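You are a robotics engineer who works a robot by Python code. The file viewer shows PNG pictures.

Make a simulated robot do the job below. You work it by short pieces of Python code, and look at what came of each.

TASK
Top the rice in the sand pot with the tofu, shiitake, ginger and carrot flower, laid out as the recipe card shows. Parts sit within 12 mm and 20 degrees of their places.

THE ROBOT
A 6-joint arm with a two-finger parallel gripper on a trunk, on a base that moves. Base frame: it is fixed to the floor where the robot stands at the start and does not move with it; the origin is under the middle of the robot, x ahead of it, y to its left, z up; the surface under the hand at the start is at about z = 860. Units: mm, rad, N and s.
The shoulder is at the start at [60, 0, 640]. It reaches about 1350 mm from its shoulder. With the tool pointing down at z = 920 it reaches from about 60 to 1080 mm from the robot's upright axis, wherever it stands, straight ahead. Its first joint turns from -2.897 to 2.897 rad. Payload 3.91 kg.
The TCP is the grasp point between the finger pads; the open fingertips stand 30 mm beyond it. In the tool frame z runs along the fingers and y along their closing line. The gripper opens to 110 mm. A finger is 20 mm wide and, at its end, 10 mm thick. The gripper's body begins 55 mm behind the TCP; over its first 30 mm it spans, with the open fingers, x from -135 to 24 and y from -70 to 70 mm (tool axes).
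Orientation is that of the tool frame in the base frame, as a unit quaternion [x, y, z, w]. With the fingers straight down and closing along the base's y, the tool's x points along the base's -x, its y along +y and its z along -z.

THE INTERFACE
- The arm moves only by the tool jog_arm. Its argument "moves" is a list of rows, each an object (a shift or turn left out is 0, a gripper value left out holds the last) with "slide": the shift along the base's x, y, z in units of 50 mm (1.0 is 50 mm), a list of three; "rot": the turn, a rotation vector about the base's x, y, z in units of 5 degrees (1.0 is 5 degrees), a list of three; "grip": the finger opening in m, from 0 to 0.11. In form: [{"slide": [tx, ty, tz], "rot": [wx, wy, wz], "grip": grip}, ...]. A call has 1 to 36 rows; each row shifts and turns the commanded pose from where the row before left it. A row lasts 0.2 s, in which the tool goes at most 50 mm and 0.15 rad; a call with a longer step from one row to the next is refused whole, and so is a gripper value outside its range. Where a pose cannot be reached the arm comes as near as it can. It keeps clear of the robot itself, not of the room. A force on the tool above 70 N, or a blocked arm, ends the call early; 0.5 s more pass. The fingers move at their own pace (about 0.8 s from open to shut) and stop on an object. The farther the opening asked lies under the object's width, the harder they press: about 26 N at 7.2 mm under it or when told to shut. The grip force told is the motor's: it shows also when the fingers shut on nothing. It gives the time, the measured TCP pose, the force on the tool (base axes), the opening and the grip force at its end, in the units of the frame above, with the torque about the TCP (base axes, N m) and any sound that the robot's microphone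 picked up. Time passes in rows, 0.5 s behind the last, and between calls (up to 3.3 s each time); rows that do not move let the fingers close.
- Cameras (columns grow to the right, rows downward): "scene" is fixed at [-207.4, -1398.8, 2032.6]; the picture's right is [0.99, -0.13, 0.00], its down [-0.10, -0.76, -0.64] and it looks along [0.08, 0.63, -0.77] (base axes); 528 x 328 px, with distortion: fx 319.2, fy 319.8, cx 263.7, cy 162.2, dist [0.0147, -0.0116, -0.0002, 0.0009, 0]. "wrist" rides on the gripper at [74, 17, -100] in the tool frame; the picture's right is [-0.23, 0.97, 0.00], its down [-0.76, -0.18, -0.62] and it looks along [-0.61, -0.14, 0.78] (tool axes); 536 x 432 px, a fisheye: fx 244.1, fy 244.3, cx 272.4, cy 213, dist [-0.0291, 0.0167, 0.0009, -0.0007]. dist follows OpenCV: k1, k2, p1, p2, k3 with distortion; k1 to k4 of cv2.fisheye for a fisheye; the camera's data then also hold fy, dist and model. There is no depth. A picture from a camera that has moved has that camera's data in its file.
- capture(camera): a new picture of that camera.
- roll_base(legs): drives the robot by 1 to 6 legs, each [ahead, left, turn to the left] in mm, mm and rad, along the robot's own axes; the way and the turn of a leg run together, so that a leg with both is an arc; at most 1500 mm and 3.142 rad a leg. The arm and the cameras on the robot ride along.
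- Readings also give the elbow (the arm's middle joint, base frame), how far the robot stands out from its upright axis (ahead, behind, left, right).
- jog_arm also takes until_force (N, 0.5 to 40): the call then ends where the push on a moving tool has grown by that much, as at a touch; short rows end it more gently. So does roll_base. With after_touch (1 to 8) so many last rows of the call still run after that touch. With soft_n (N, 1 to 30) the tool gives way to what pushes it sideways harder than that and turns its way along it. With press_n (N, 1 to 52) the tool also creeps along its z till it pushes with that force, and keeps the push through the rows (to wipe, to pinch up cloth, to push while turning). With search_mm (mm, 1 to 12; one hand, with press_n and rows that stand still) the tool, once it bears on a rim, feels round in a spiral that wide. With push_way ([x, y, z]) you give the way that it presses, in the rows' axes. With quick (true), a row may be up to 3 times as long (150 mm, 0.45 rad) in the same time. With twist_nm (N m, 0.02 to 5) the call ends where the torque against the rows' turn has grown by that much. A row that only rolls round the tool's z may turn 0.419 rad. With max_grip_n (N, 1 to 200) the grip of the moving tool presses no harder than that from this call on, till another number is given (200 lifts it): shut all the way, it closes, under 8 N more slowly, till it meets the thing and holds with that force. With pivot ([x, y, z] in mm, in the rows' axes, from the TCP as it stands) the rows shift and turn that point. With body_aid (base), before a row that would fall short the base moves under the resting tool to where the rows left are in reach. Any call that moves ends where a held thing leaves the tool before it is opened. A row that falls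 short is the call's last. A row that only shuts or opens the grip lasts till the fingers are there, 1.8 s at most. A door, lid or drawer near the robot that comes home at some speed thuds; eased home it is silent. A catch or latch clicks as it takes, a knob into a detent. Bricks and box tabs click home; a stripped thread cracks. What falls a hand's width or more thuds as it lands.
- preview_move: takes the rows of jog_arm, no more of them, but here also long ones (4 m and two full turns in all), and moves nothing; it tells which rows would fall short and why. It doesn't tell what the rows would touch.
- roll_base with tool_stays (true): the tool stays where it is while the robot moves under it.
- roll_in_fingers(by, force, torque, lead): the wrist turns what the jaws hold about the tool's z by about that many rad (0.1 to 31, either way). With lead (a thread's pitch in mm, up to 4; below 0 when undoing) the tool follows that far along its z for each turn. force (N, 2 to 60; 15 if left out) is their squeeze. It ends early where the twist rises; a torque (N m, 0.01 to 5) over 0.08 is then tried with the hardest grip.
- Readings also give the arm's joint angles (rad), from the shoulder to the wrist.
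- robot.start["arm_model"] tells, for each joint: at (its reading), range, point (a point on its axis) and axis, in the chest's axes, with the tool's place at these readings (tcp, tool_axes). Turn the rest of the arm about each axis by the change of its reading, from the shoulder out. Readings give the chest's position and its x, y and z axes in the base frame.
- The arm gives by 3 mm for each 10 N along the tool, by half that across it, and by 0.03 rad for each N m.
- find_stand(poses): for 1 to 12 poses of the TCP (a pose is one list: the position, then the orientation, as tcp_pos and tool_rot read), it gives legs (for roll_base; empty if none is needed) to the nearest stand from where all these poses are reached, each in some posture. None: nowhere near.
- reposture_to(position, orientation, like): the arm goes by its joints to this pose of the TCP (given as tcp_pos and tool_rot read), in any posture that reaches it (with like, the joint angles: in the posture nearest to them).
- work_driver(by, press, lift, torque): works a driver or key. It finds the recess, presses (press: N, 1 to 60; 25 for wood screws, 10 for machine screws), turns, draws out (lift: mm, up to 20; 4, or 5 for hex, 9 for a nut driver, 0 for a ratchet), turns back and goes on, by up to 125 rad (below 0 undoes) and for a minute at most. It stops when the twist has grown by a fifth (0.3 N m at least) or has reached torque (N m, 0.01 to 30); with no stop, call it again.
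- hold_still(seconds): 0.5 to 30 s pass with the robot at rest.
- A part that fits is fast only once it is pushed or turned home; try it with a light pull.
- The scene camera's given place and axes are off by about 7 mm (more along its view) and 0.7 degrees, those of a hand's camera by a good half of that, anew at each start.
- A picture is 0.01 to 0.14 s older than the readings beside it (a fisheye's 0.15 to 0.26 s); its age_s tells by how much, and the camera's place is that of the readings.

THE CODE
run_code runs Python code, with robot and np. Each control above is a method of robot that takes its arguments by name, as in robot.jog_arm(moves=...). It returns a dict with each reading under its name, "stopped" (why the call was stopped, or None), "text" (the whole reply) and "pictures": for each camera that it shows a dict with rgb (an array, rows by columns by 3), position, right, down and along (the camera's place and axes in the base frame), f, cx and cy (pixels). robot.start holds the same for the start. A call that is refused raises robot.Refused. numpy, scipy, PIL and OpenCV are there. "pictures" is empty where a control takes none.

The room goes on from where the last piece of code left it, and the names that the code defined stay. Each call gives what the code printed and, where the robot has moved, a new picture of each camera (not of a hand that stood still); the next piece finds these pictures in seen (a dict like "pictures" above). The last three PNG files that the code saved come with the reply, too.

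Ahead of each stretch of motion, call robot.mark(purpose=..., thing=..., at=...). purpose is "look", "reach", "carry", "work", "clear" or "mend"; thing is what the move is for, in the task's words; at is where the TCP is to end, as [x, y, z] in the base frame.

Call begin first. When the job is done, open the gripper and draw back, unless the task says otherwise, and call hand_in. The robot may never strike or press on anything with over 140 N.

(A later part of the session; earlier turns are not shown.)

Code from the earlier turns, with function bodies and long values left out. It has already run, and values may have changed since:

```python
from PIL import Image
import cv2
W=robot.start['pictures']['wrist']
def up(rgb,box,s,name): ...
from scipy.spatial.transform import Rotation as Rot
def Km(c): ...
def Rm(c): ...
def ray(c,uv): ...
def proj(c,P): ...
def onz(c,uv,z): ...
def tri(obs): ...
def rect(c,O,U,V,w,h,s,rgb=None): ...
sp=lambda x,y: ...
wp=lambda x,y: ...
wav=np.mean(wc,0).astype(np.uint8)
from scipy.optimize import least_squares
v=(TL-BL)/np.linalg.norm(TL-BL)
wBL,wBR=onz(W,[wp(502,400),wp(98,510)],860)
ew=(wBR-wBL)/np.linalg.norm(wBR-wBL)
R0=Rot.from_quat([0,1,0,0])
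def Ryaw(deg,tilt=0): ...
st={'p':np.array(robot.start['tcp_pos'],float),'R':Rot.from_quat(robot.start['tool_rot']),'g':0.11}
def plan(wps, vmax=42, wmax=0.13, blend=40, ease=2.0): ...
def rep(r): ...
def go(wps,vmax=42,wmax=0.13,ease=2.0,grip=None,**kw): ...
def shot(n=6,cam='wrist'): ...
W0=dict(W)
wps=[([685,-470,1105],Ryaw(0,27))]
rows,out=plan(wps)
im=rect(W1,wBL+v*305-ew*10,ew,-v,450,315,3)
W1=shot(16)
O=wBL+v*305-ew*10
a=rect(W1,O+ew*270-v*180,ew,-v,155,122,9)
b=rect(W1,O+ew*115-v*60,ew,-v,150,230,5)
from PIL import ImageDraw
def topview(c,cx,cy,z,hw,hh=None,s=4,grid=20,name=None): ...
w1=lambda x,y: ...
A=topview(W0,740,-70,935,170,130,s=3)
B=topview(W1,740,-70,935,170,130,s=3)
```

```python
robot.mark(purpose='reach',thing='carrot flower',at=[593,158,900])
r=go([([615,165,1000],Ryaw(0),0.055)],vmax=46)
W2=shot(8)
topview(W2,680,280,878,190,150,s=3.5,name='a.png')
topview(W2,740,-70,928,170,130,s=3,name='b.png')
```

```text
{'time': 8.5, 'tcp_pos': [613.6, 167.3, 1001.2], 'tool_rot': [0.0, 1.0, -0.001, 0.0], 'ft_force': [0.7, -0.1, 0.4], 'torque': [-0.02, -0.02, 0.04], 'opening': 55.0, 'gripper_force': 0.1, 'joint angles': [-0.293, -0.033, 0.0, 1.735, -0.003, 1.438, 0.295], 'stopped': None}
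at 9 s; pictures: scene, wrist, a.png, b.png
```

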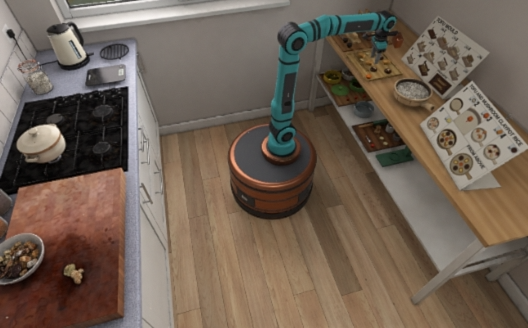

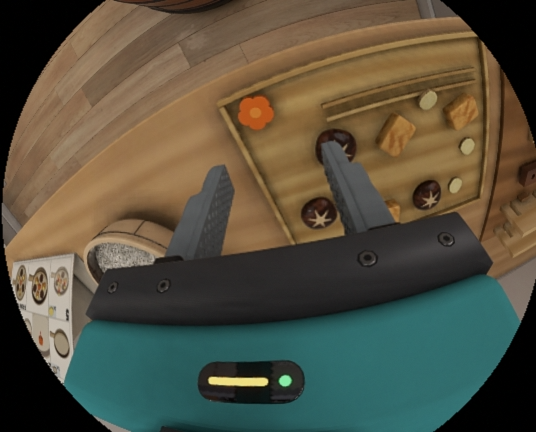

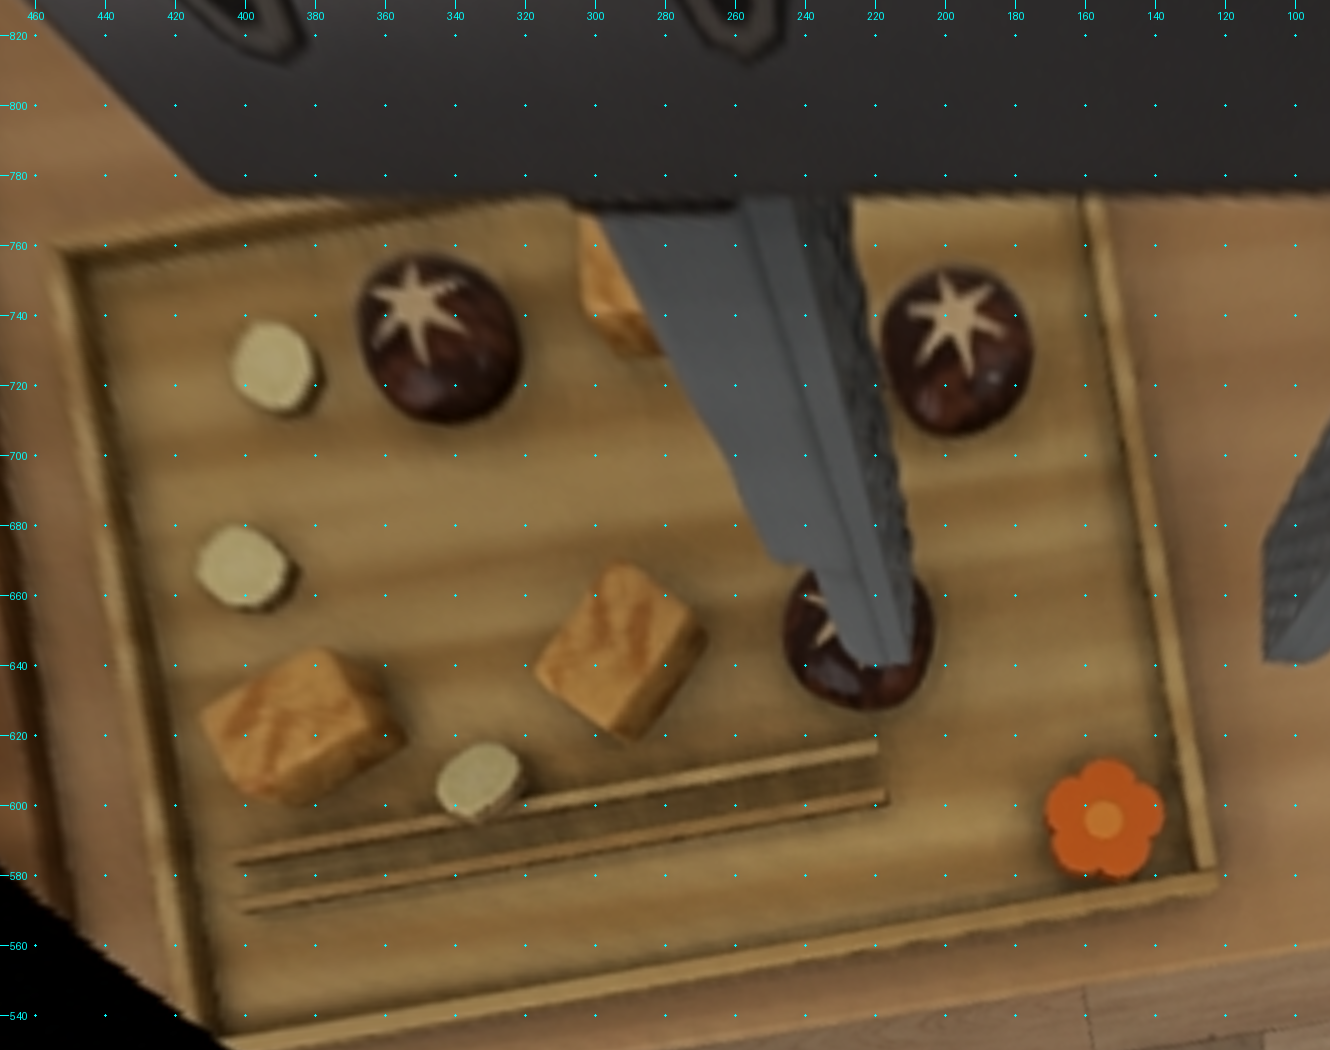

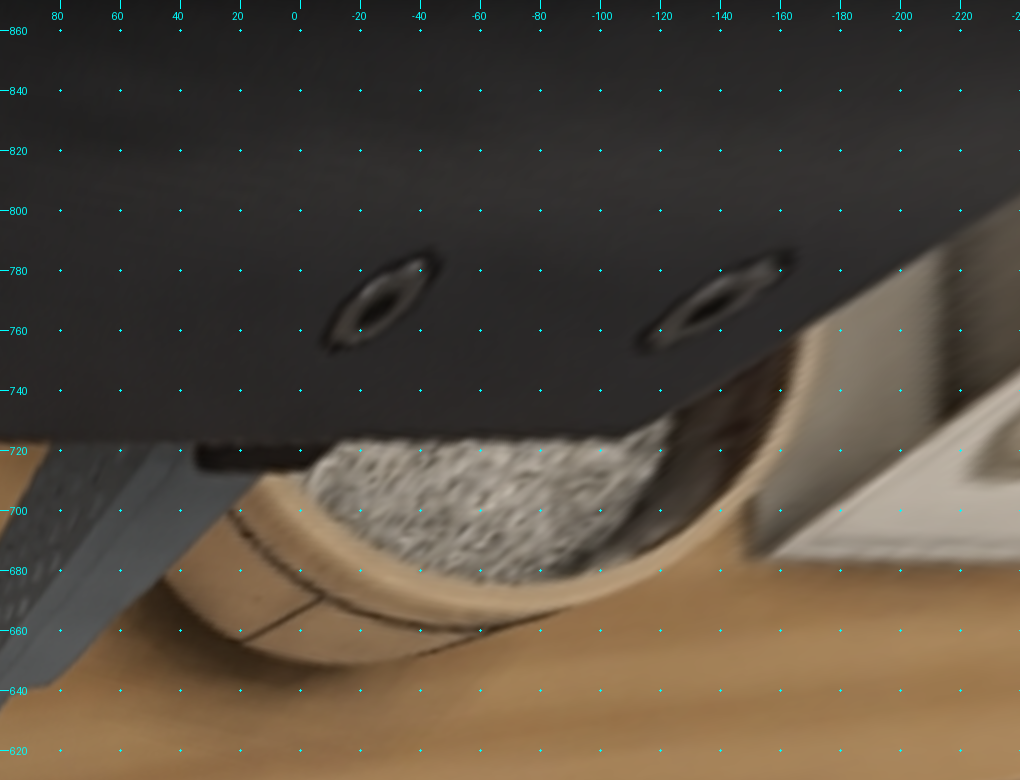

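```python
def tag(c,r):
    c['tp']=np.array(r['tcp_pos'],float); c['tR']=Rot.from_quat(r['tool_rot']); c['op']=r['opening']; return c
tag(W0,robot.start); tag(W2,r)
W1['tp']=np.array([681.8,-469.0,1106.6]); W1['tR']=Rot.from_quat([0,.973,.002,.232]); W1['op']=110.2
for c in (W0,W1,W2):
    print(np.round(c['tR'].inv().apply(c['position']-c['tp']),2).tolist(), np.round(c['tR'].inv().apply(Rm(c)),4).tolist())
def tipimg(c,box,s):
    x0,y0,x1,y1=box
    I=Image.fromarray(cv2.resize(np.ascontiguousarray(c['rgb'][y0:y1,x0:x1]),None,fx=s,fy=s,interpolation=cv2.INTER_CUBIC)).point(lambda v:min(255,int(v*1.5))); D=ImageDraw.Draw(I)
    g=c['op']/2
    for sg in (1,-1):
        for pts in ([(10,g,30),(-10,g,30),(-10,g+10,30),(10,g+10,30),(10,g,30)],[(10,g,30),(10,g,-30)],[(-10,g,30),(-10,g,-30)]):
            P=c['tp']+c['tR'].apply(np.array(pts,float)*[1,sg,1]); uv=(proj(c,P)-[x0,y0]+.5)*s-.5
            D.line([tuple(p) for p in uv],fill=(255,0,0))
    return np.array(I)
Image.fromarray(np.vstack([np.hstack([tipimg(W0,(150,160,220,230),9),tipimg(W0,(350,120,420,190),9)]),np.hstack([tipimg(W2,(185,150,255,220),9),tipimg(W2,(305,125,375,195),9)])])).save('a.png')
up(W2['rgb'],(205,70,305,160),11,'b.png')
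up(W2['rgb'],(310,25,500,225),6,'w.png')
```

```text
[74.86, 18.25, -99.75] [[-0.2314, 0.9728, -0.0017], [-0.7601, -0.1819, -0.6239], [-0.6073, -0.1431, 0.7815]]
[72.15, 16.62, -99.94] [[-0.2251, 0.9743, 0.0019], [-0.7628, -0.1751, -0.6225], [-0.6061, -0.1415, 0.7827]]
[72.2, 17.2, -101.23] [[-0.2287, 0.9734, 0.0003], [-0.7602, -0.1784, -0.6247], [-0.608, -0.1431, 0.7809]]
at 9 s; pictures: a.png, b.png, w.png
```

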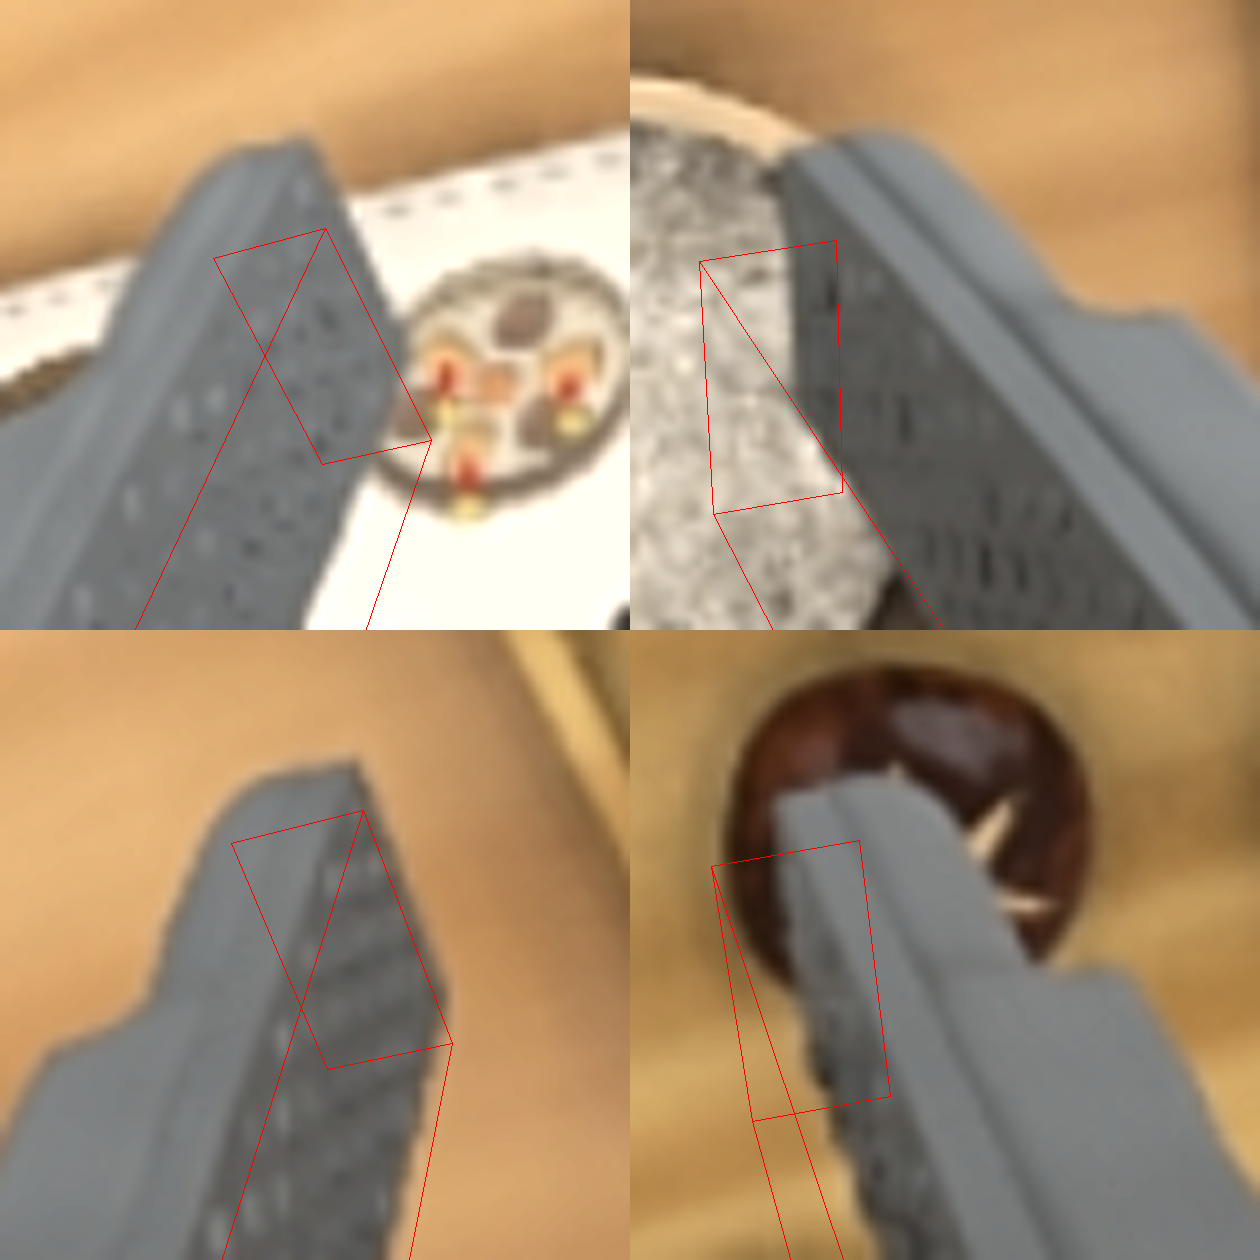

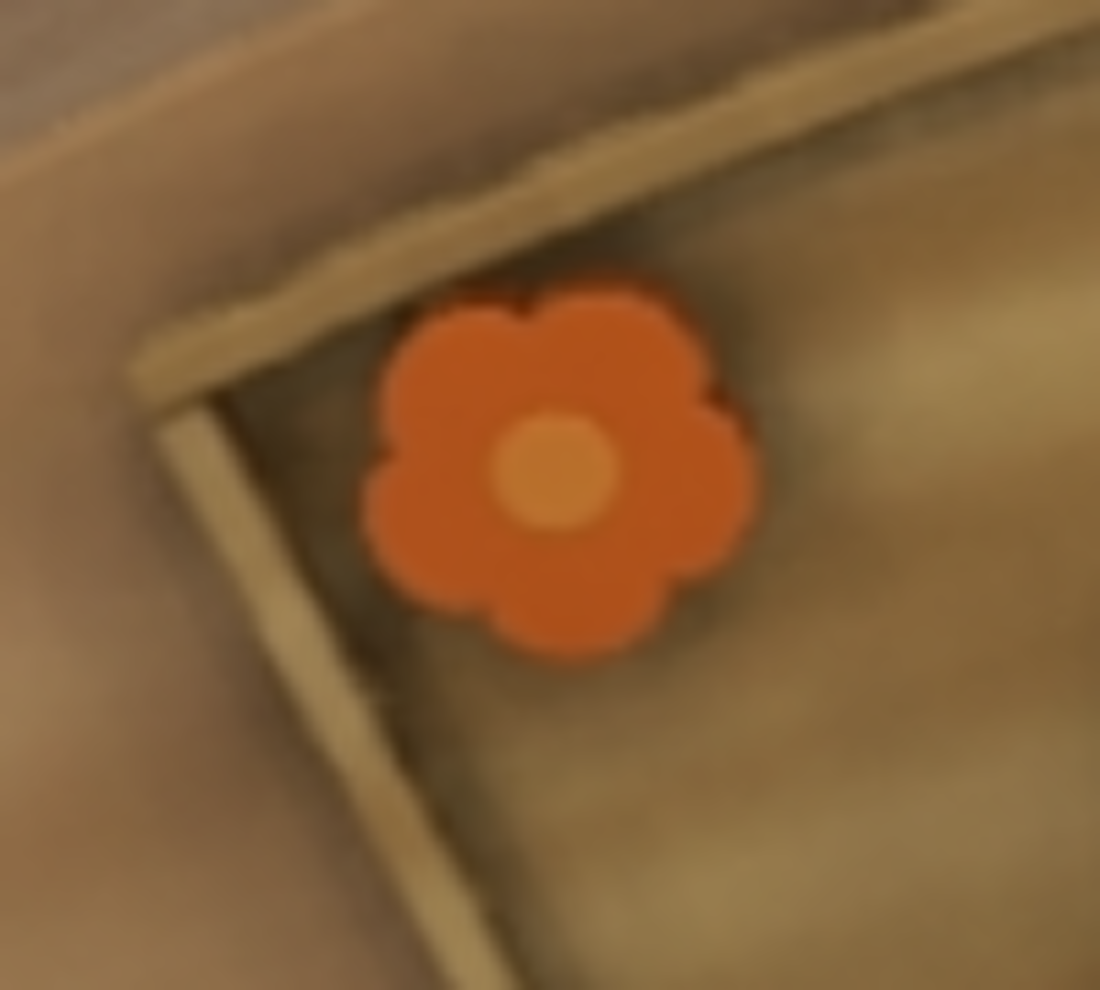

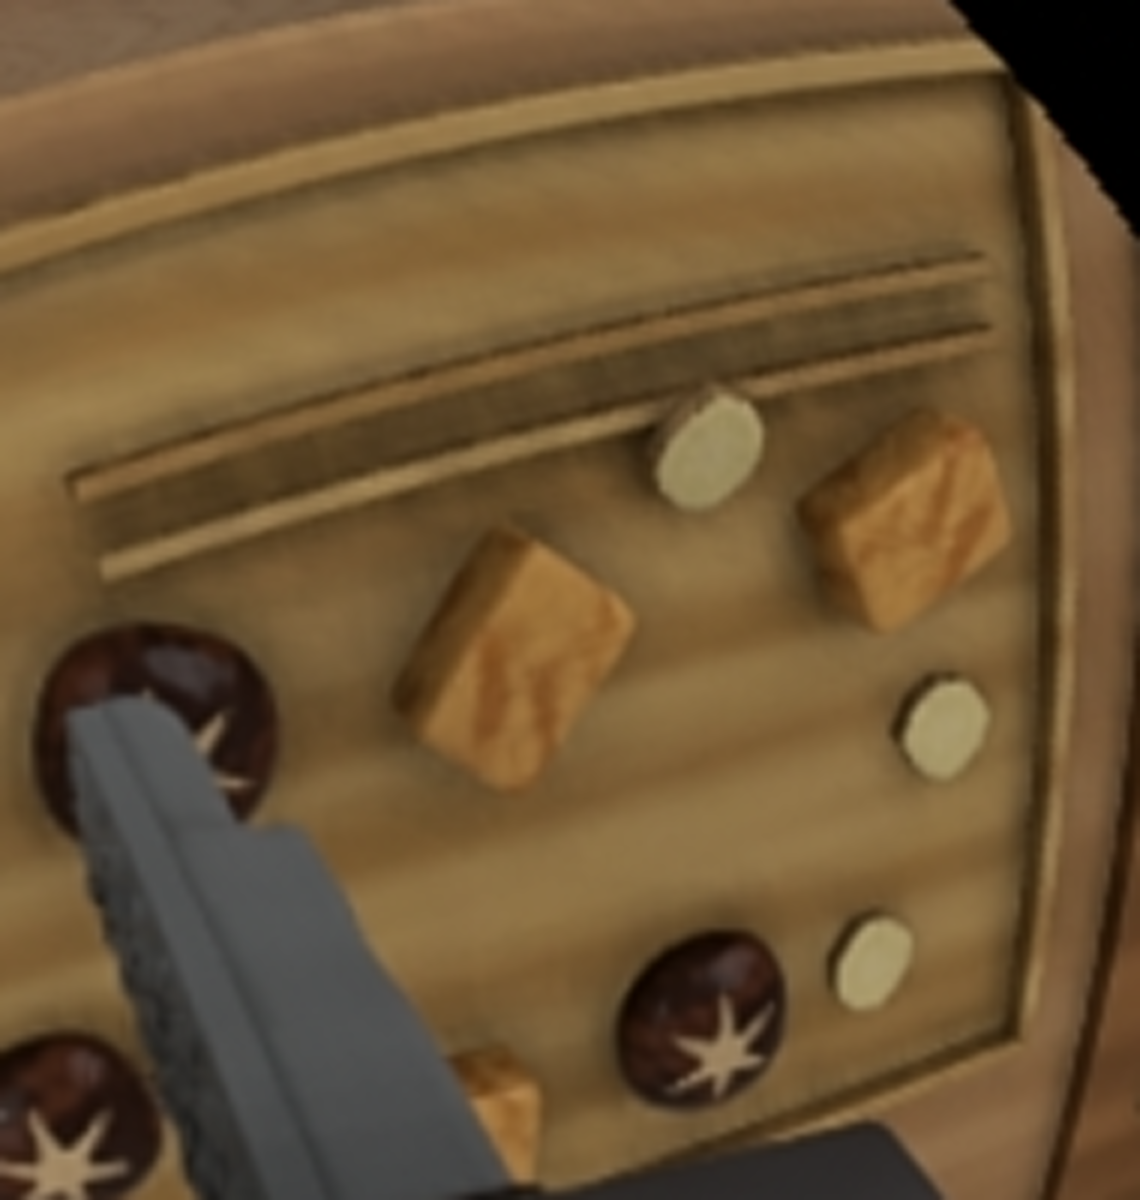

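```python
def tv2uv(c,cx,cy,z,hw,hh,s,px): return proj(c,[cx+hh-px[1]/s,cy+hw-px[0]/s,z])[0]
f0=lambda p:tv2uv(W0,690,280,878,190,150,3.5,p); f2=lambda p:tv2uv(W2,680,280,878,190,150,3.5,p)
views={'W0':W0,'W1':W1,'W2':W2}
feat={}
for n,a,b in [('carrot',(1092,864),(1104,819)),('shB',(935,375),(955,310)),('shC',(408,357),(415,303)),('gA',(277,406),(273,366)),('gB',(249,608),(244,567)),('gC',(480,823),(481,781)),('t1a',(610,612),(622,562)),('t1b',(522,712),(535,670)),('t2a',(195,768),(202,716)),('t2b',(308,697),(318,648)),('trayFL',(47,292),(48,245)),('rail',(880,790),(878,747)),('trayNR',(1222,935),(1217,888))]:
    feat[n]={'W0':f0(a),'W2':f2(b)}
feat['handle']={'W0':wp(616,510),'W1':w1(272,562)}
feat['card2']={'W0':wp(803,580),'W1':w1(360,768)}
feat['cardBR']={'W0':wp(98,510),'W1':(120.5,108)}
z9=lambda box,p:((p[0]+.5)/9-.5+box[0],(p[1]+.5)/9-.5+box[1])
tips=[(110.2,-1,10,z9((150,160),(310,133))),(110.2,-1,-10,z9((150,160),(412,345))),(110.2,1,10,z9((350,120),(150,155))),(110.2,1,-10,z9((350,120),(165,405))),
      (55,-1,10,z9((185,150),(357,130))),(55,-1,-10,z9((185,150),(450,365))),(55,1,10,z9((305,125),(145,165)))]
Cn=np.array([74,17,-100.]); Rn=Rot.from_matrix(np.array([[-0.2295,0.9733,0.],[-0.7610,-0.1795,-0.6235],[-0.6068,-0.1431,0.7818]]).T)  # camera->tool
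def toolpose(c):
    Rc=Rot.from_matrix(Rm(c).T); Rt=Rc*Rn.inv(); p=c['position']-Rt.apply(Cn)
    return (p+c['tp'])/2, Rot.concatenate([Rt,c['tR']]).mean()
def mk(c,p,Rt,m):
    d=dict(c); Rc=Rt*Rn*Rot.from_rotvec(m[3:6]); M=Rc.as_matrix().T
    d['position']=p+Rt.apply(Cn+m[:3]); d['right'],d['down'],d['along']=M; d['tp2']=p; d['tR2']=Rt; return d
def BA(extra=None,verbose=True):
    vn=list(views); fn=list(feat); tp={k:toolpose(views[k]) for k in vn}
    X0=np.array([tri([(views[k],uv) for k,uv in feat[n].items()])[0] for n in fn])
    def unpack(x):
        m=x[:9]; dv=x[9:9+6*len(vn)].reshape(-1,6); X=x[9+6*len(vn):].reshape(-1,3)
        cs={k:mk(views[k],tp[k][0]+dv[i,:3],Rot.from_rotvec(dv[i,3:])*tp[k][1],m) for i,k in enumerate(vn)}
        return m,dv,X,cs
    def res(x):
        m,dv,X,cs=unpack(x); out=[m[:3]/3,m[3:6]/0.005,[m[6]/1.0,m[7]/1.0,m[8]/1.0],(dv[:,:3]/0.8).ravel(),(dv[:,3:]/0.002).ravel()]
        for j,n in enumerate(fn):
            for k,uv in feat[n].items(): out.append((proj(cs[k],X[j])[0]-uv)/0.6)
        c0=mk(W0,np.zeros(3),Rot.identity(),m)
        for g,sg,xx,uv in tips: out.append((proj(c0,[xx+np.sign(xx)*m[8],sg*(g/2+m[6]),30+m[7]])[0]-uv)/0.7)
        return np.concatenate(out)
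    x0=np.r_[np.zeros(9+6*len(vn)),X0.ravel()]
    s=least_squares(res,x0,loss='soft_l1',f_scale=1.5,x_scale='jac'); m,dv,X,cs=unpack(s.x)
    if verbose:
        print('mount',np.round(m[:3],2).tolist(),np.round(np.degrees(m[3:6]),2).tolist(),'pad,len,wid',np.round(m[6:],2).tolist(),'cost',s.cost)
        print('tip res',np.round(s.fun[-2*len(tips):]*.7,1).tolist())
        for j,n in enumerate(fn): print(n,X[j],[round(float(np.linalg.norm(proj(cs[k],X[j])[0]-uv)),1) for k,uv in feat[n].items()])
    return m,dict(zip(fn,X)),cs
mount,X,C=BA()
```

```text
mount [-7.66, -3.12, 2.21] [-0.15, 0.02, 0.06] pad,len,wid [1.15, -0.16, -0.46] cost 7.78734120261862
tip res [0.1, 0.2, 0.3, 0.6, 0.1, -0.7, -0.3, -0.1, 0.1, -0.1, -0.3, -0.3, 0.0, 0.5]
carrot [601.8 152.  879.5] [0.0, 0.0]
shB [738.8 193.1 885.6] [0.6, 0.3]
shC [744.1 342.8 882.6] [0.0, 0.0]
gA [734.8 391.2 872.9] [0.1, 0.0]
gB [676.8 399.8 872.5] [0.0, 0.0]
gC [613.7 328.7 876.4] [0.2, 0.1]
t1a [672.2 285.4 882.8] [0.0, 0.0]
t1b [643.  310.2 881.9] [0.6, 0.2]
t2a [627.5 395.7 888.3] [0.3, 0.2]
t2b [647.6 367.6 885. ] [0.0, 0.0]
trayFL [764.6 449.6 878.5] [0.1, 0.1]
rail [623.7 216.  874.7] [0.1, 0.0]
trayNR [583.2 118.7 873.5] [0.4, 0.2]
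handle [ 814.4 -213.7  915.1] [0.3, 0.3]
card2 [954.9 -92.8 865.9] [0.3, 0.3]
cardBR [ 740.1 -705.8  856.5] [0.3, 0.2]
at 9 s; pictures: none, as the robot has not moved
```

```python
def patch(c,x,y,z,hx,hy,s=2):
    return rect(c,[x+hx,y+hy,z],[0,-1,0],[-1,0,0],2*hy,2*hx,s).astype(np.float32)
def sweep(ca,cb,x,y,z0,hx,hy,zs,blur=0.8):
    # keep the patch fixed in camera a, slide its depth
    uv=proj(ca,[x,y,z0]); sc=[]
    for z in zs:
        P=onz(ca,uv,z)[0]
        A=patch(ca,P[0],P[1],z,hx,hy); B=patch(cb,P[0],P[1],z,hx,hy)
        A=cv2.GaussianBlur(A,(0,0),blur*2); B=cv2.GaussianBlur(B,(0,0),blur*2)
        A=A-A.mean((0,1)); B=B-B.mean((0,1)); sc.append((A*B).sum()/np.sqrt((A*A).sum()*(B*B).sum()))
    i=int(np.argmax(sc)); return onz(ca,uv,zs[i])[0],round(float(sc[i]),3)
zs=np.arange(855,900,.5)
for n,x,y,z,hx,hy in [('carrot core',601.8,152,879.5,8,8),('rim right',640,133,874,25,5),('rim right',720,147,874,25,5),('ginger A',734.8,391.2,873,15,15),('ginger B',676.8,399.8,873,15,15),('floor',690,340,865,18,35),('floor',690,180,865,18,22),('star',738.8,193.1,885,10,10),('tofu1',650,293,884,12,12),('tofu2',628,383,884,12,12),('rails',610,250,870,14,25),('table',620,95,860,40,12)]:
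    print(n,*sweep(C['W2'],C['W0'],x,y,z,hx,hy,zs))
A=topview(C['W2'],610,160,874,55,50,s=7,grid=10);B=topview(C['W0'],610,160,874,55,50,s=7,grid=10)
Image.fromarray(np.hstack([A,B])).save('a.png')
```

```text
carrot core [601.9 151.9 879. ] 0.973
rim right [646.9 129.3 857. ] 0.765
rim right [731.4 144.7 859. ] 0.656
ginger A [734.  390.3 874. ] 0.963
ginger B [676.8 399.8 873. ] 0.966
floor [689.1 339.  866.5] 0.98
floor [687.6 180.  869. ] 0.981
star [739.2 193.1 884.5] 0.936
tofu1 [648.6 291.4 887. ] 0.923
tofu2 [626.9 380.2 887. ] 0.918
rails [602.  241.2 899.5] 0.931
table [621.5  93.2 855. ] 0.377
at 9 s; pictures: a.png
```

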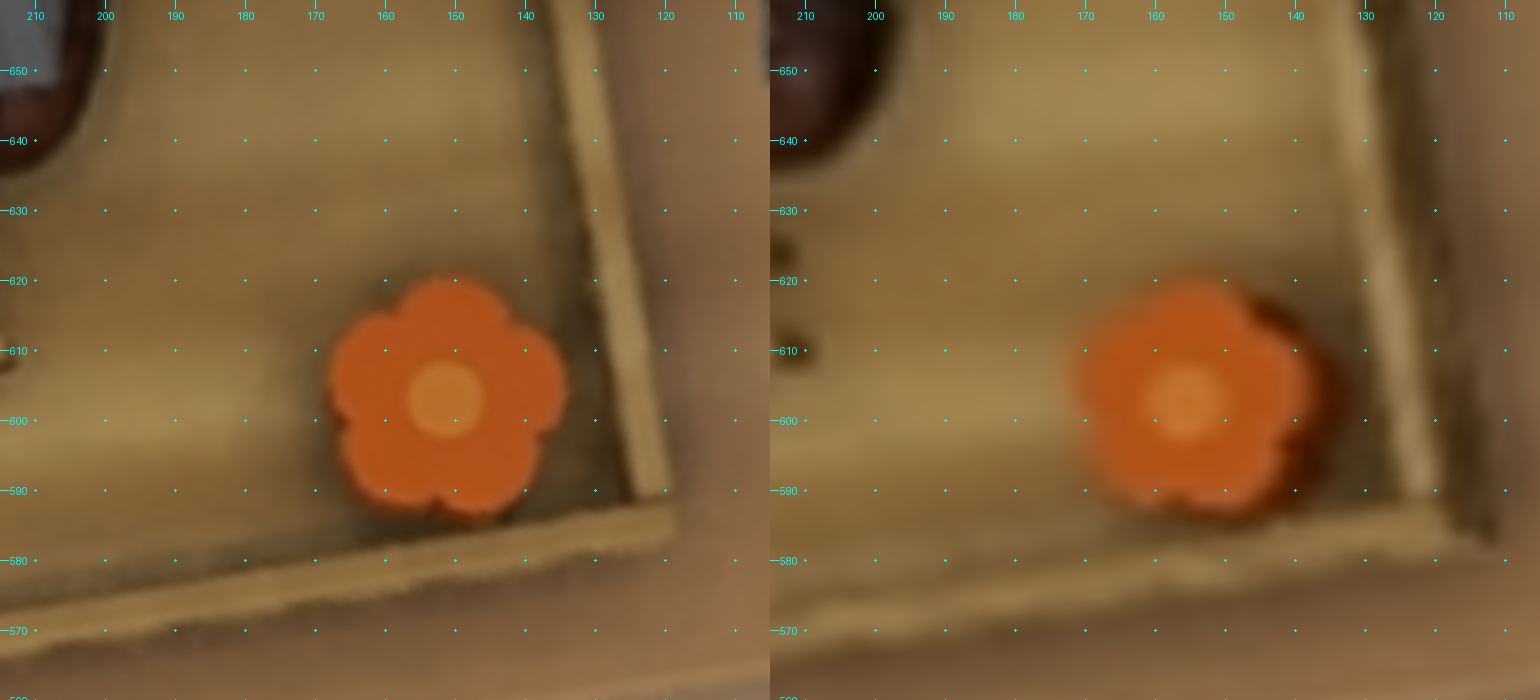

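```python
st['p']=st['p']+np.array([-1,1.3,1.3])
def look(r,name=None,n=6):
    c=tag(shot(n),r); p,Rt=toolpose(c)
    if name: views[name]=c
    d=mk(c,p,Rt,mount); print('tcp est',p,'cmd',st['p'],'rot err',np.round(np.degrees((Rt*st['R'].inv()).as_rotvec()),2).tolist()); return d
robot.mark(purpose='reach',thing='carrot flower',at=[601.8,152.5,905])
r=go([([601.8,152.5,922],Ryaw(13),0.046)],vmax=30)
c3=look(r,'W3')
def fingers(c,I,cx,cy,z,hw,hh,s,g=None,p=None,Rt=None):
    D=ImageDraw.Draw(I); g=(g or c['op'])/2; p=c['tp2'] if p is None else p; Rt=c['tR2'] if Rt is None else Rt
    for sg in (1,-1):
        P=p+Rt.apply(np.array([(10,g,30),(-10,g,30),(-10,g+10,30),(10,g+10,30),(10,g,30)],float)*[1,sg,1])
        D.line([((cy+hw-q[1])*s,(cx+hh-q[0])*s) for q in P],fill=(255,0,0))
    return I
def check(c,cx,cy,z,hw=60,hh=55,s=8,name='a.png',**kw):
    I=fingers(c,topview(c,cx,cy,z,hw,hh,s=s,grid=10),cx,cy,z,hw,hh,s,**kw)
    if name: I.save(name)
    return I
check(c3,602,152,879.3)
```

```text
{'time': 10.3, 'tcp_pos': [601.8, 152.8, 921.6], 'tool_rot': [-0.114, 0.994, -0.001, -0.001], 'ft_force': [-0.3, -0.4, 0.0], 'torque': [0.01, -0.03, -0.01], 'opening': 46.2, 'gripper_force': 0.0, 'joint angles': [-0.276, -0.044, 0.0, 1.892, -0.003, 1.292, 0.049], 'stopped': None}
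tcp est [601.6 152.9 922.1] cmd [601.8 152.5 922. ] rot err [-0.15, 0.1, 0.2]
at 10 s; pictures: scene, wrist, a.png
```

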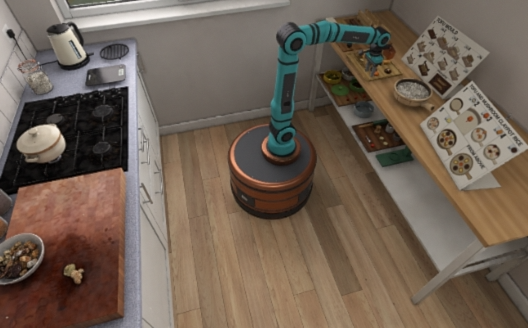

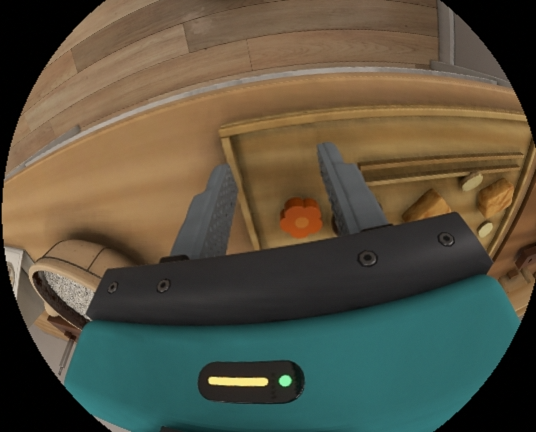

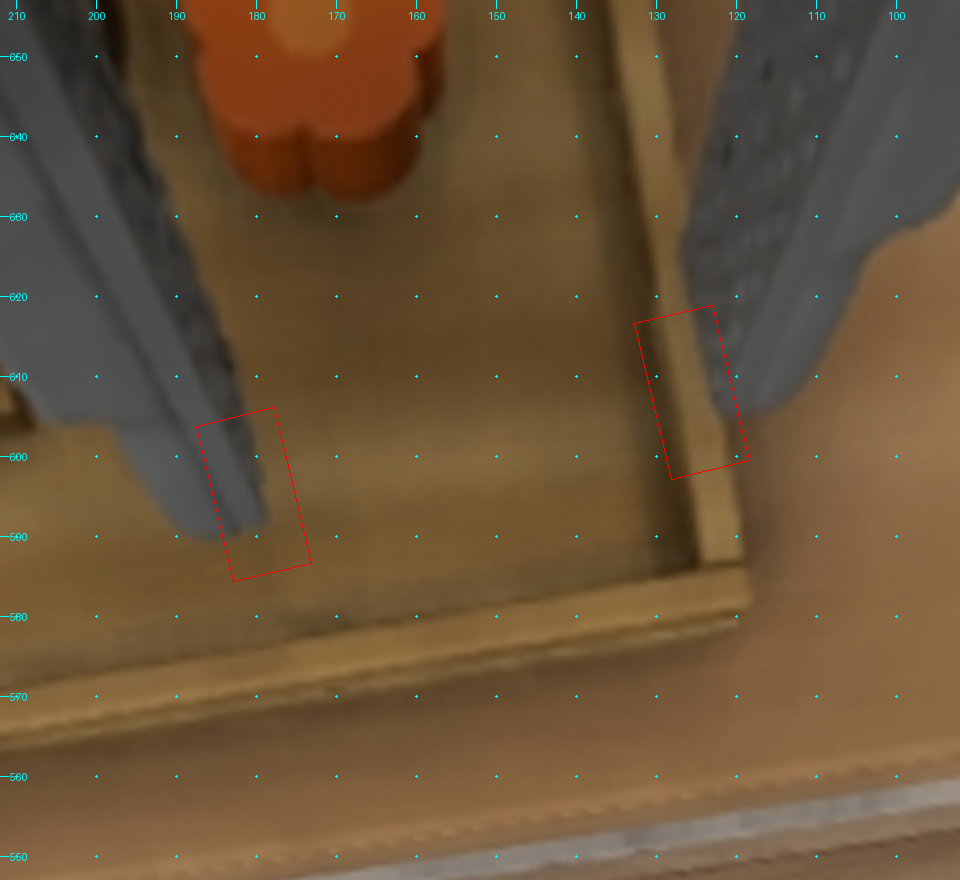

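```python
print(r['text'])
c3b=look(r)
topview(c3b,660,260,878,170,110,s=4,name='a.png')
up(c3b['rgb'],(220,130,400,260),6,'b.png')
S3=shot(6,'scene'); up(S3['rgb'],(320,10,450,120),8,'s.png')
```

```text
time: 10.3
tcp_pos: [601.8, 152.8, 921.6]
tool_rot: [-0.114, 0.994, -0.001, -0.001]
ft_force: [-0.3, -0.4, 0.0]
torque: [0.01, -0.03, -0.01]
opening: 46.2
gripper_force: 0.0
joint angles: [-0.276, -0.044, 0.0, 1.892, -0.003, 1.292, 0.049]
elbow: [79.7, 6.9, 1229.5]
joints allow a turn about the tool's z of: [2.967, -2.967]
robot x, y, heading: [0.1, -1.5, -0.004]
stands out: [737.0, 305.0, 305.0, 305.0]
chest position: [61.6, 1.2, 639.8]
chest axes: [[1.0, 0.0, -0.0027], [0.0, 1.0, -0.0005], [0.0027, 0.0005, 1.0]]
tcp est [601.6 152.9 922.1] cmd [601.8 152.5 922. ] rot err [-0.15, 0.1, 0.2]
at 10 s; pictures: a.png, b.png, s.png
```

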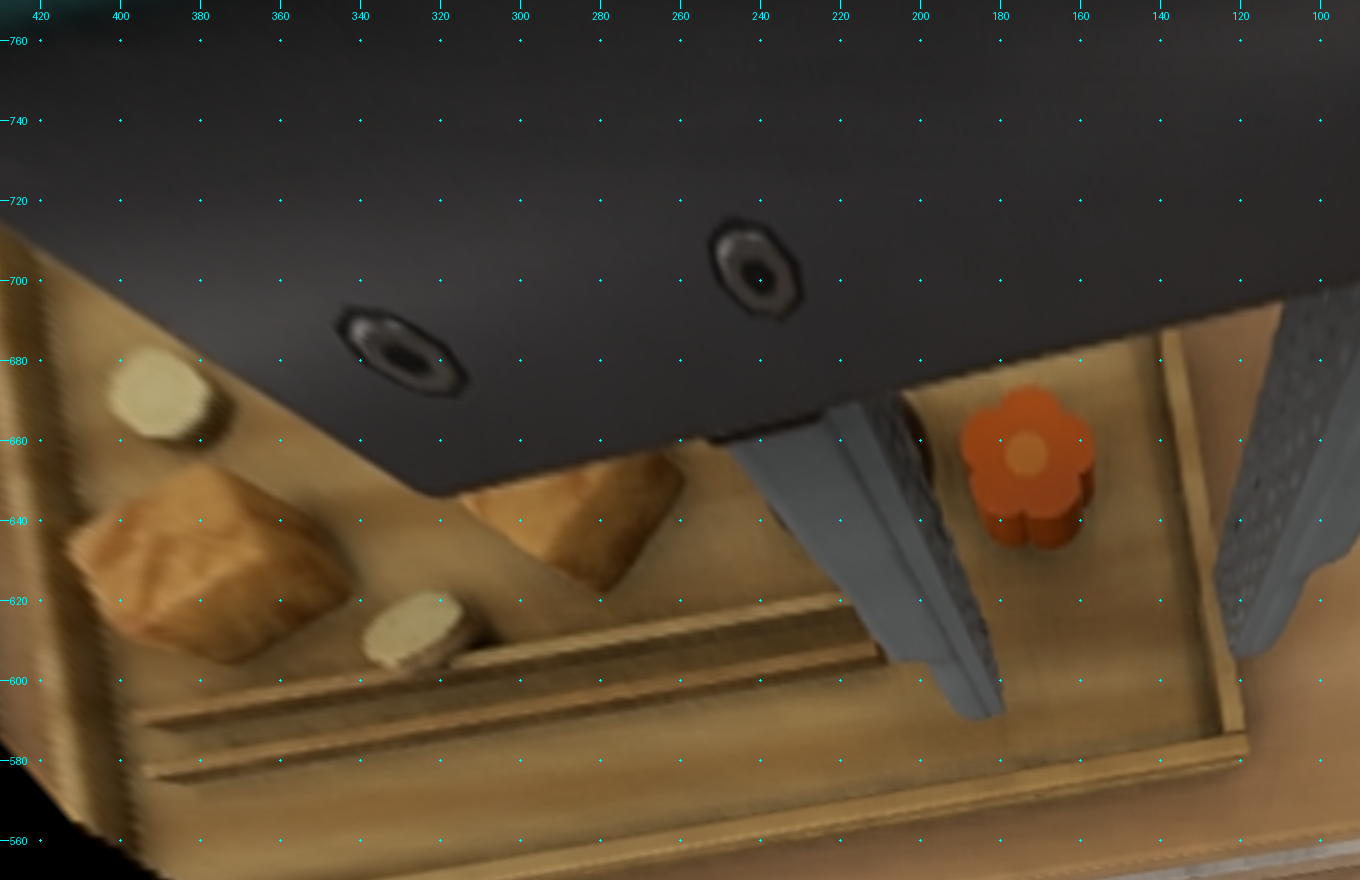

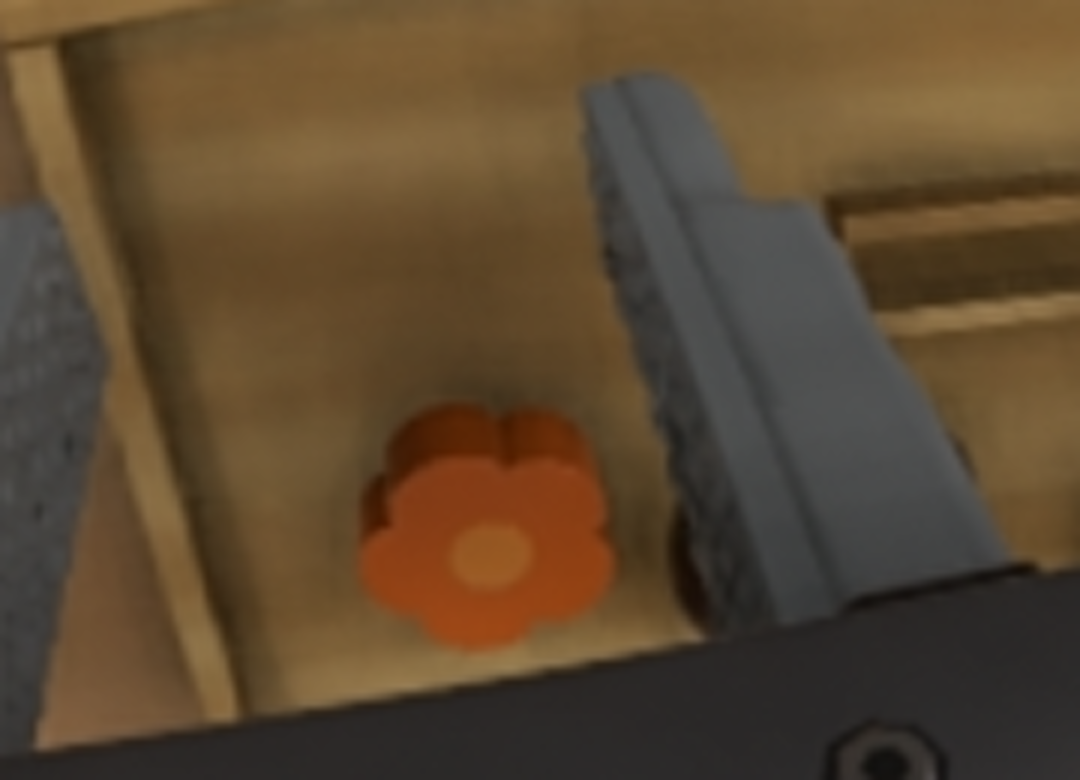

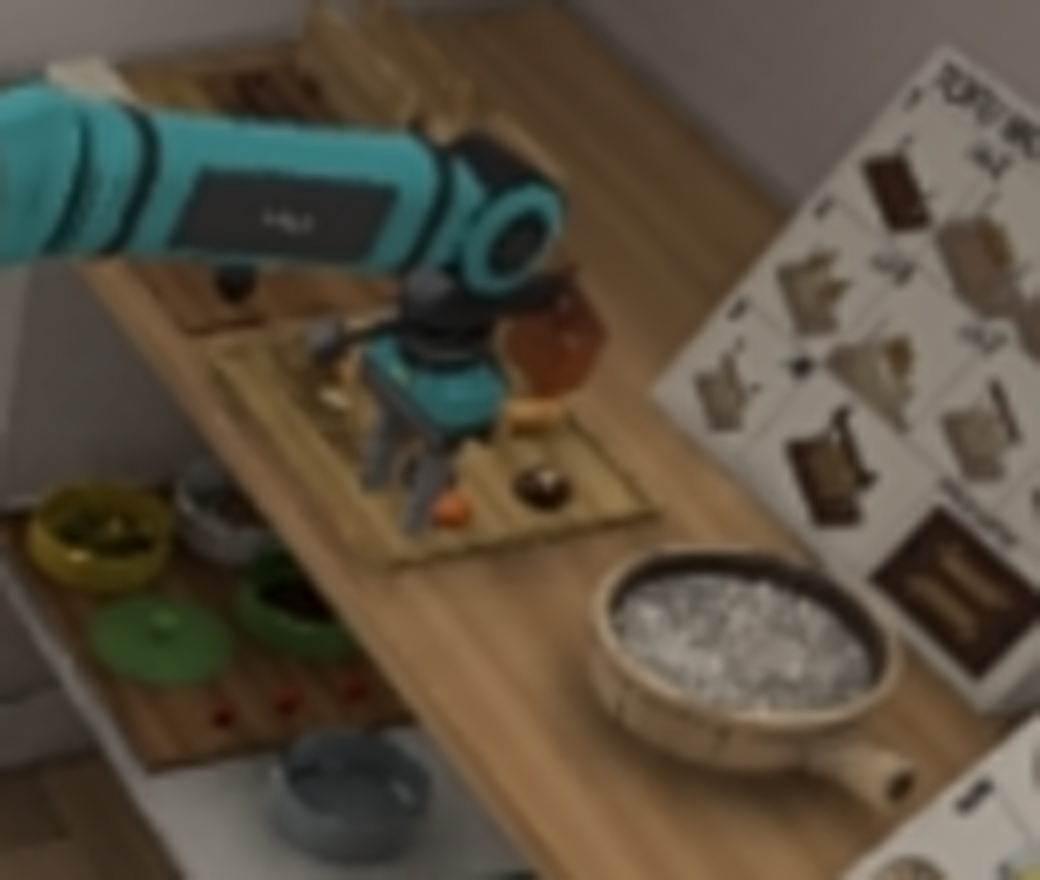

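```python
f3=lambda p:tv2uv(c3b,660,260,878,170,110,4,p)
for n,p in [('gB',(158,394)),('gC',(411,631)),('trayNR',(1249,751)),('t2b',(205,466)),('t2a',(70,548))]: feat[n]['W3']=f3(p)
mount,X,C=BA()
c3=C['W3']
P=onz(c3,[((491+.5)/6-.5+220,(556+.5)/6-.5+130)],879.3)[0]; print('carrot',P,'tcp',c3['tp2'])
A=check(c3,660,185,879.3,name=None,g=44,p=P,Rt=Ryaw(49),hw=60,hh=55,s=6)
B=check(C['W0'],660,185,873,name=None,g=44,p=P,Rt=Ryaw(49),hw=60,hh=55,s=6)
Image.fromarray(np.hstack([A,B])).save('a.png')
```

```text
mount [-7.8, -3.05, 2.34] [-0.13, -0.01, 0.03] pad,len,wid [1.09, -0.17, -0.47] cost 9.798945092652863
tip res [0.1, 0.2, 0.3, 0.6, 0.1, -0.7, -0.3, -0.1, 0.1, -0.2, -0.3, -0.3, -0.0, 0.5]
carrot [601.6 151.3 880. ] [0.0, 0.0]
shB [738.5 192.5 885.9] [0.7, 0.3]
shC [743.9 342.2 882.6] [0.0, 0.0]
gA [734.6 390.6 872.8] [0.1, 0.0]
gB [676.7 399.2 872.4] [0.0, 0.1, 0.1]
gC [613.  327.8 877. ] [0.3, 0.3, 0.3]
t1a [671.9 284.7 883. ] [0.0, 0.0]
t1b [642.8 309.5 882. ] [0.6, 0.3]
t2a [628.2 398.5 885.1] [0.3, 0.4, 0.2]
t2b [647.3 366.8 885.1] [0.0, 0.1, 0.1]
trayFL [764.4 449.3 878.1] [0.1, 0.1]
rail [623.5 215.3 875.1] [0.1, 0.0]
trayNR [583.2 117.8 874.8] [0.5, 0.5, 0.3]
handle [ 814.5 -213.8  914.8] [0.3, 0.3]
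card2 [955.2 -92.9 865.4] [0.3, 0.3]
cardBR [ 740.1 -705.8  856.7] [0.3, 0.2]
carrot [655.2 173.6 879.3] tcp [601.7 153.4 921.7]
at 10 s; pictures: a.png
```

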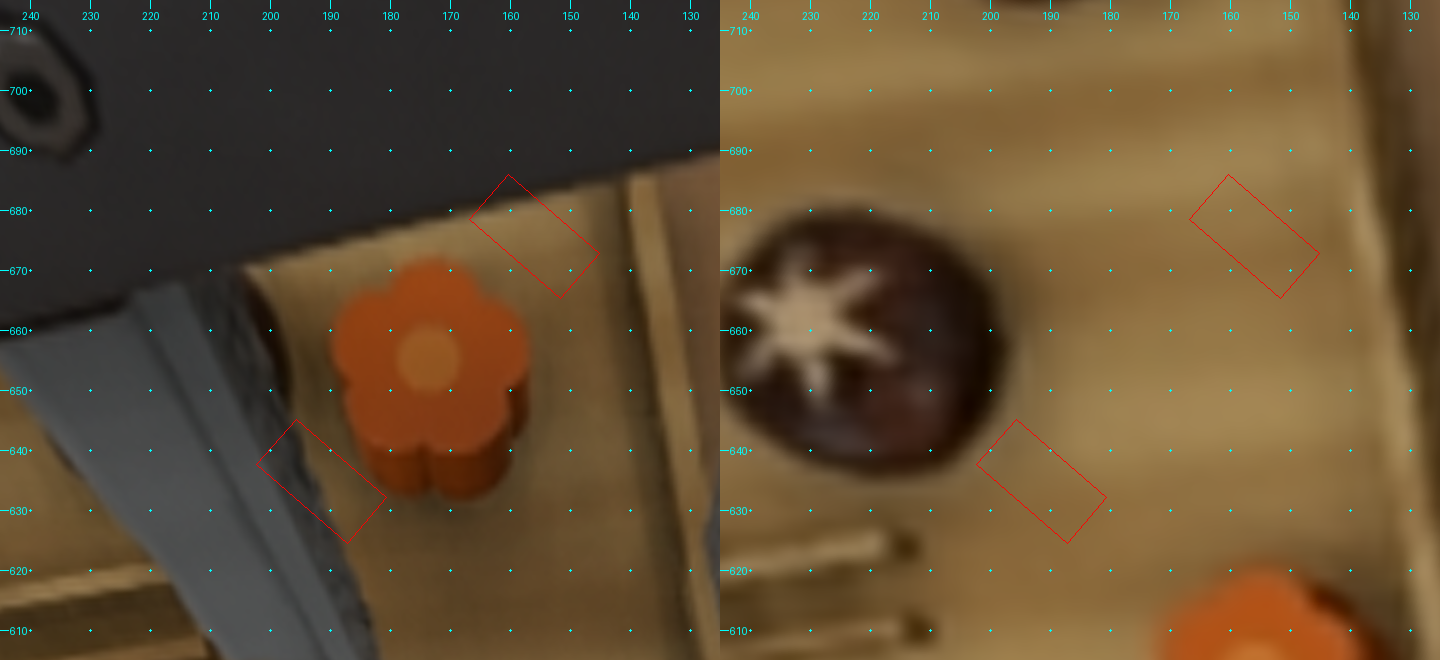

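```python
robot.mark(purpose='reach',thing='carrot flower',at=[654,172.3,900])
r=go([([654.2,172.0,920],Ryaw(51),0.042)],vmax=30)
c4=look(r,'W4')
check(c4,655,173,879.3,hw=55,hh=50)
```

```text
{'time': 12.6, 'tcp_pos': [654.8, 172.5, 919.2], 'tool_rot': [-0.432, 0.902, -0.001, -0.002], 'ft_force': [0.2, -0.7, 0.2], 'torque': [0.01, -0.04, -0.01], 'opening': 42.0, 'gripper_force': 0.0, 'joint angles': [-0.283, 0.049, 0.0, 1.794, -0.002, 1.297, -0.607], 'stopped': None}
tcp est [654.3 173.1 920.3] cmd [654.2 172.  920. ] rot err [-0.17, 0.13, 0.19]
at 13 s; pictures: scene, wrist, a.png
```

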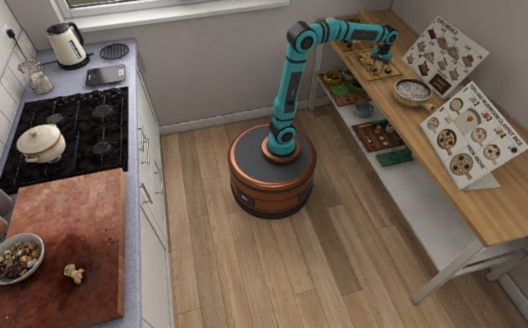

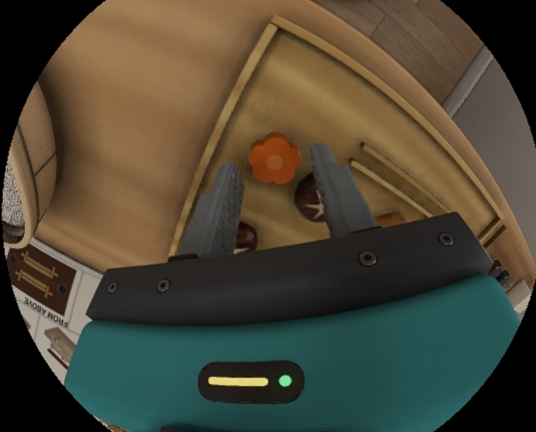

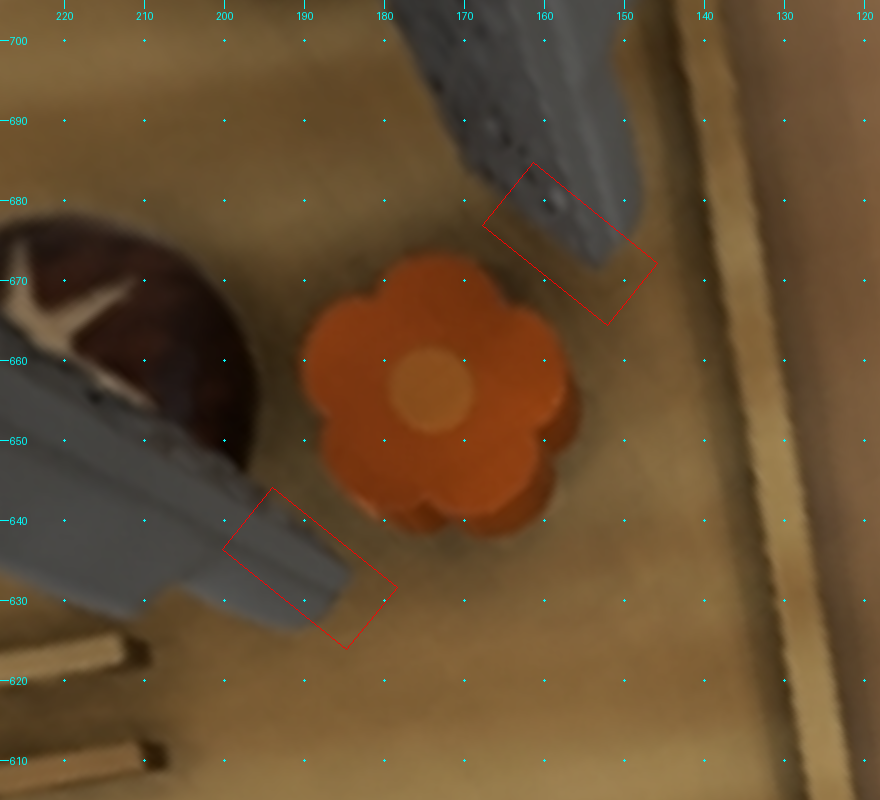

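```python
def grip(g,n=1,**kw):
    r=robot.jog_arm(moves=[{'grip':g}]*n,**kw); st['g']=g; rep(r); return r
r=go([([654.7,172.0,900.5],None)],vmax=10,ease=1,until_force=4)
if not r['stopped']:
    r=grip(0.0,max_grip_n=8)
    c5=look(r); up(c5['rgb'],(190,110,370,250),6,'a.png')
```

```text
{'time': 13.9, 'tcp_pos': [654.5, 171.7, 899.5], 'tool_rot': [-0.431, 0.902, 0.0, -0.002], 'ft_force': [0.7, 0.2, 0.2], 'torque': [0.01, 0.01, 0.02], 'opening': 42.0, 'gripper_force': 0.0, 'joint angles': [-0.283, 0.058, 0.0, 1.82, -0.002, 1.264, -0.607], 'stopped': None}
{'time': 15.2, 'tcp_pos': [654.1, 171.6, 899.5], 'tool_rot': [-0.431, 0.902, 0.003, 0.0], 'ft_force': [0.9, 0.2, -0.2], 'torque': [0.0, 0.0, -0.01], 'opening': 31.3, 'gripper_force': 7.1, 'joint angles': [-0.281, 0.056, 0.0, 1.822, 0.003, 1.26, -0.609], 'stopped': None}
tcp est [653.9 172.3 900.7] cmd [654.7 172.  900.5] rot err [0.23, 0.09, 0.11]
at 15 s; pictures: scene, wrist, a.png
```

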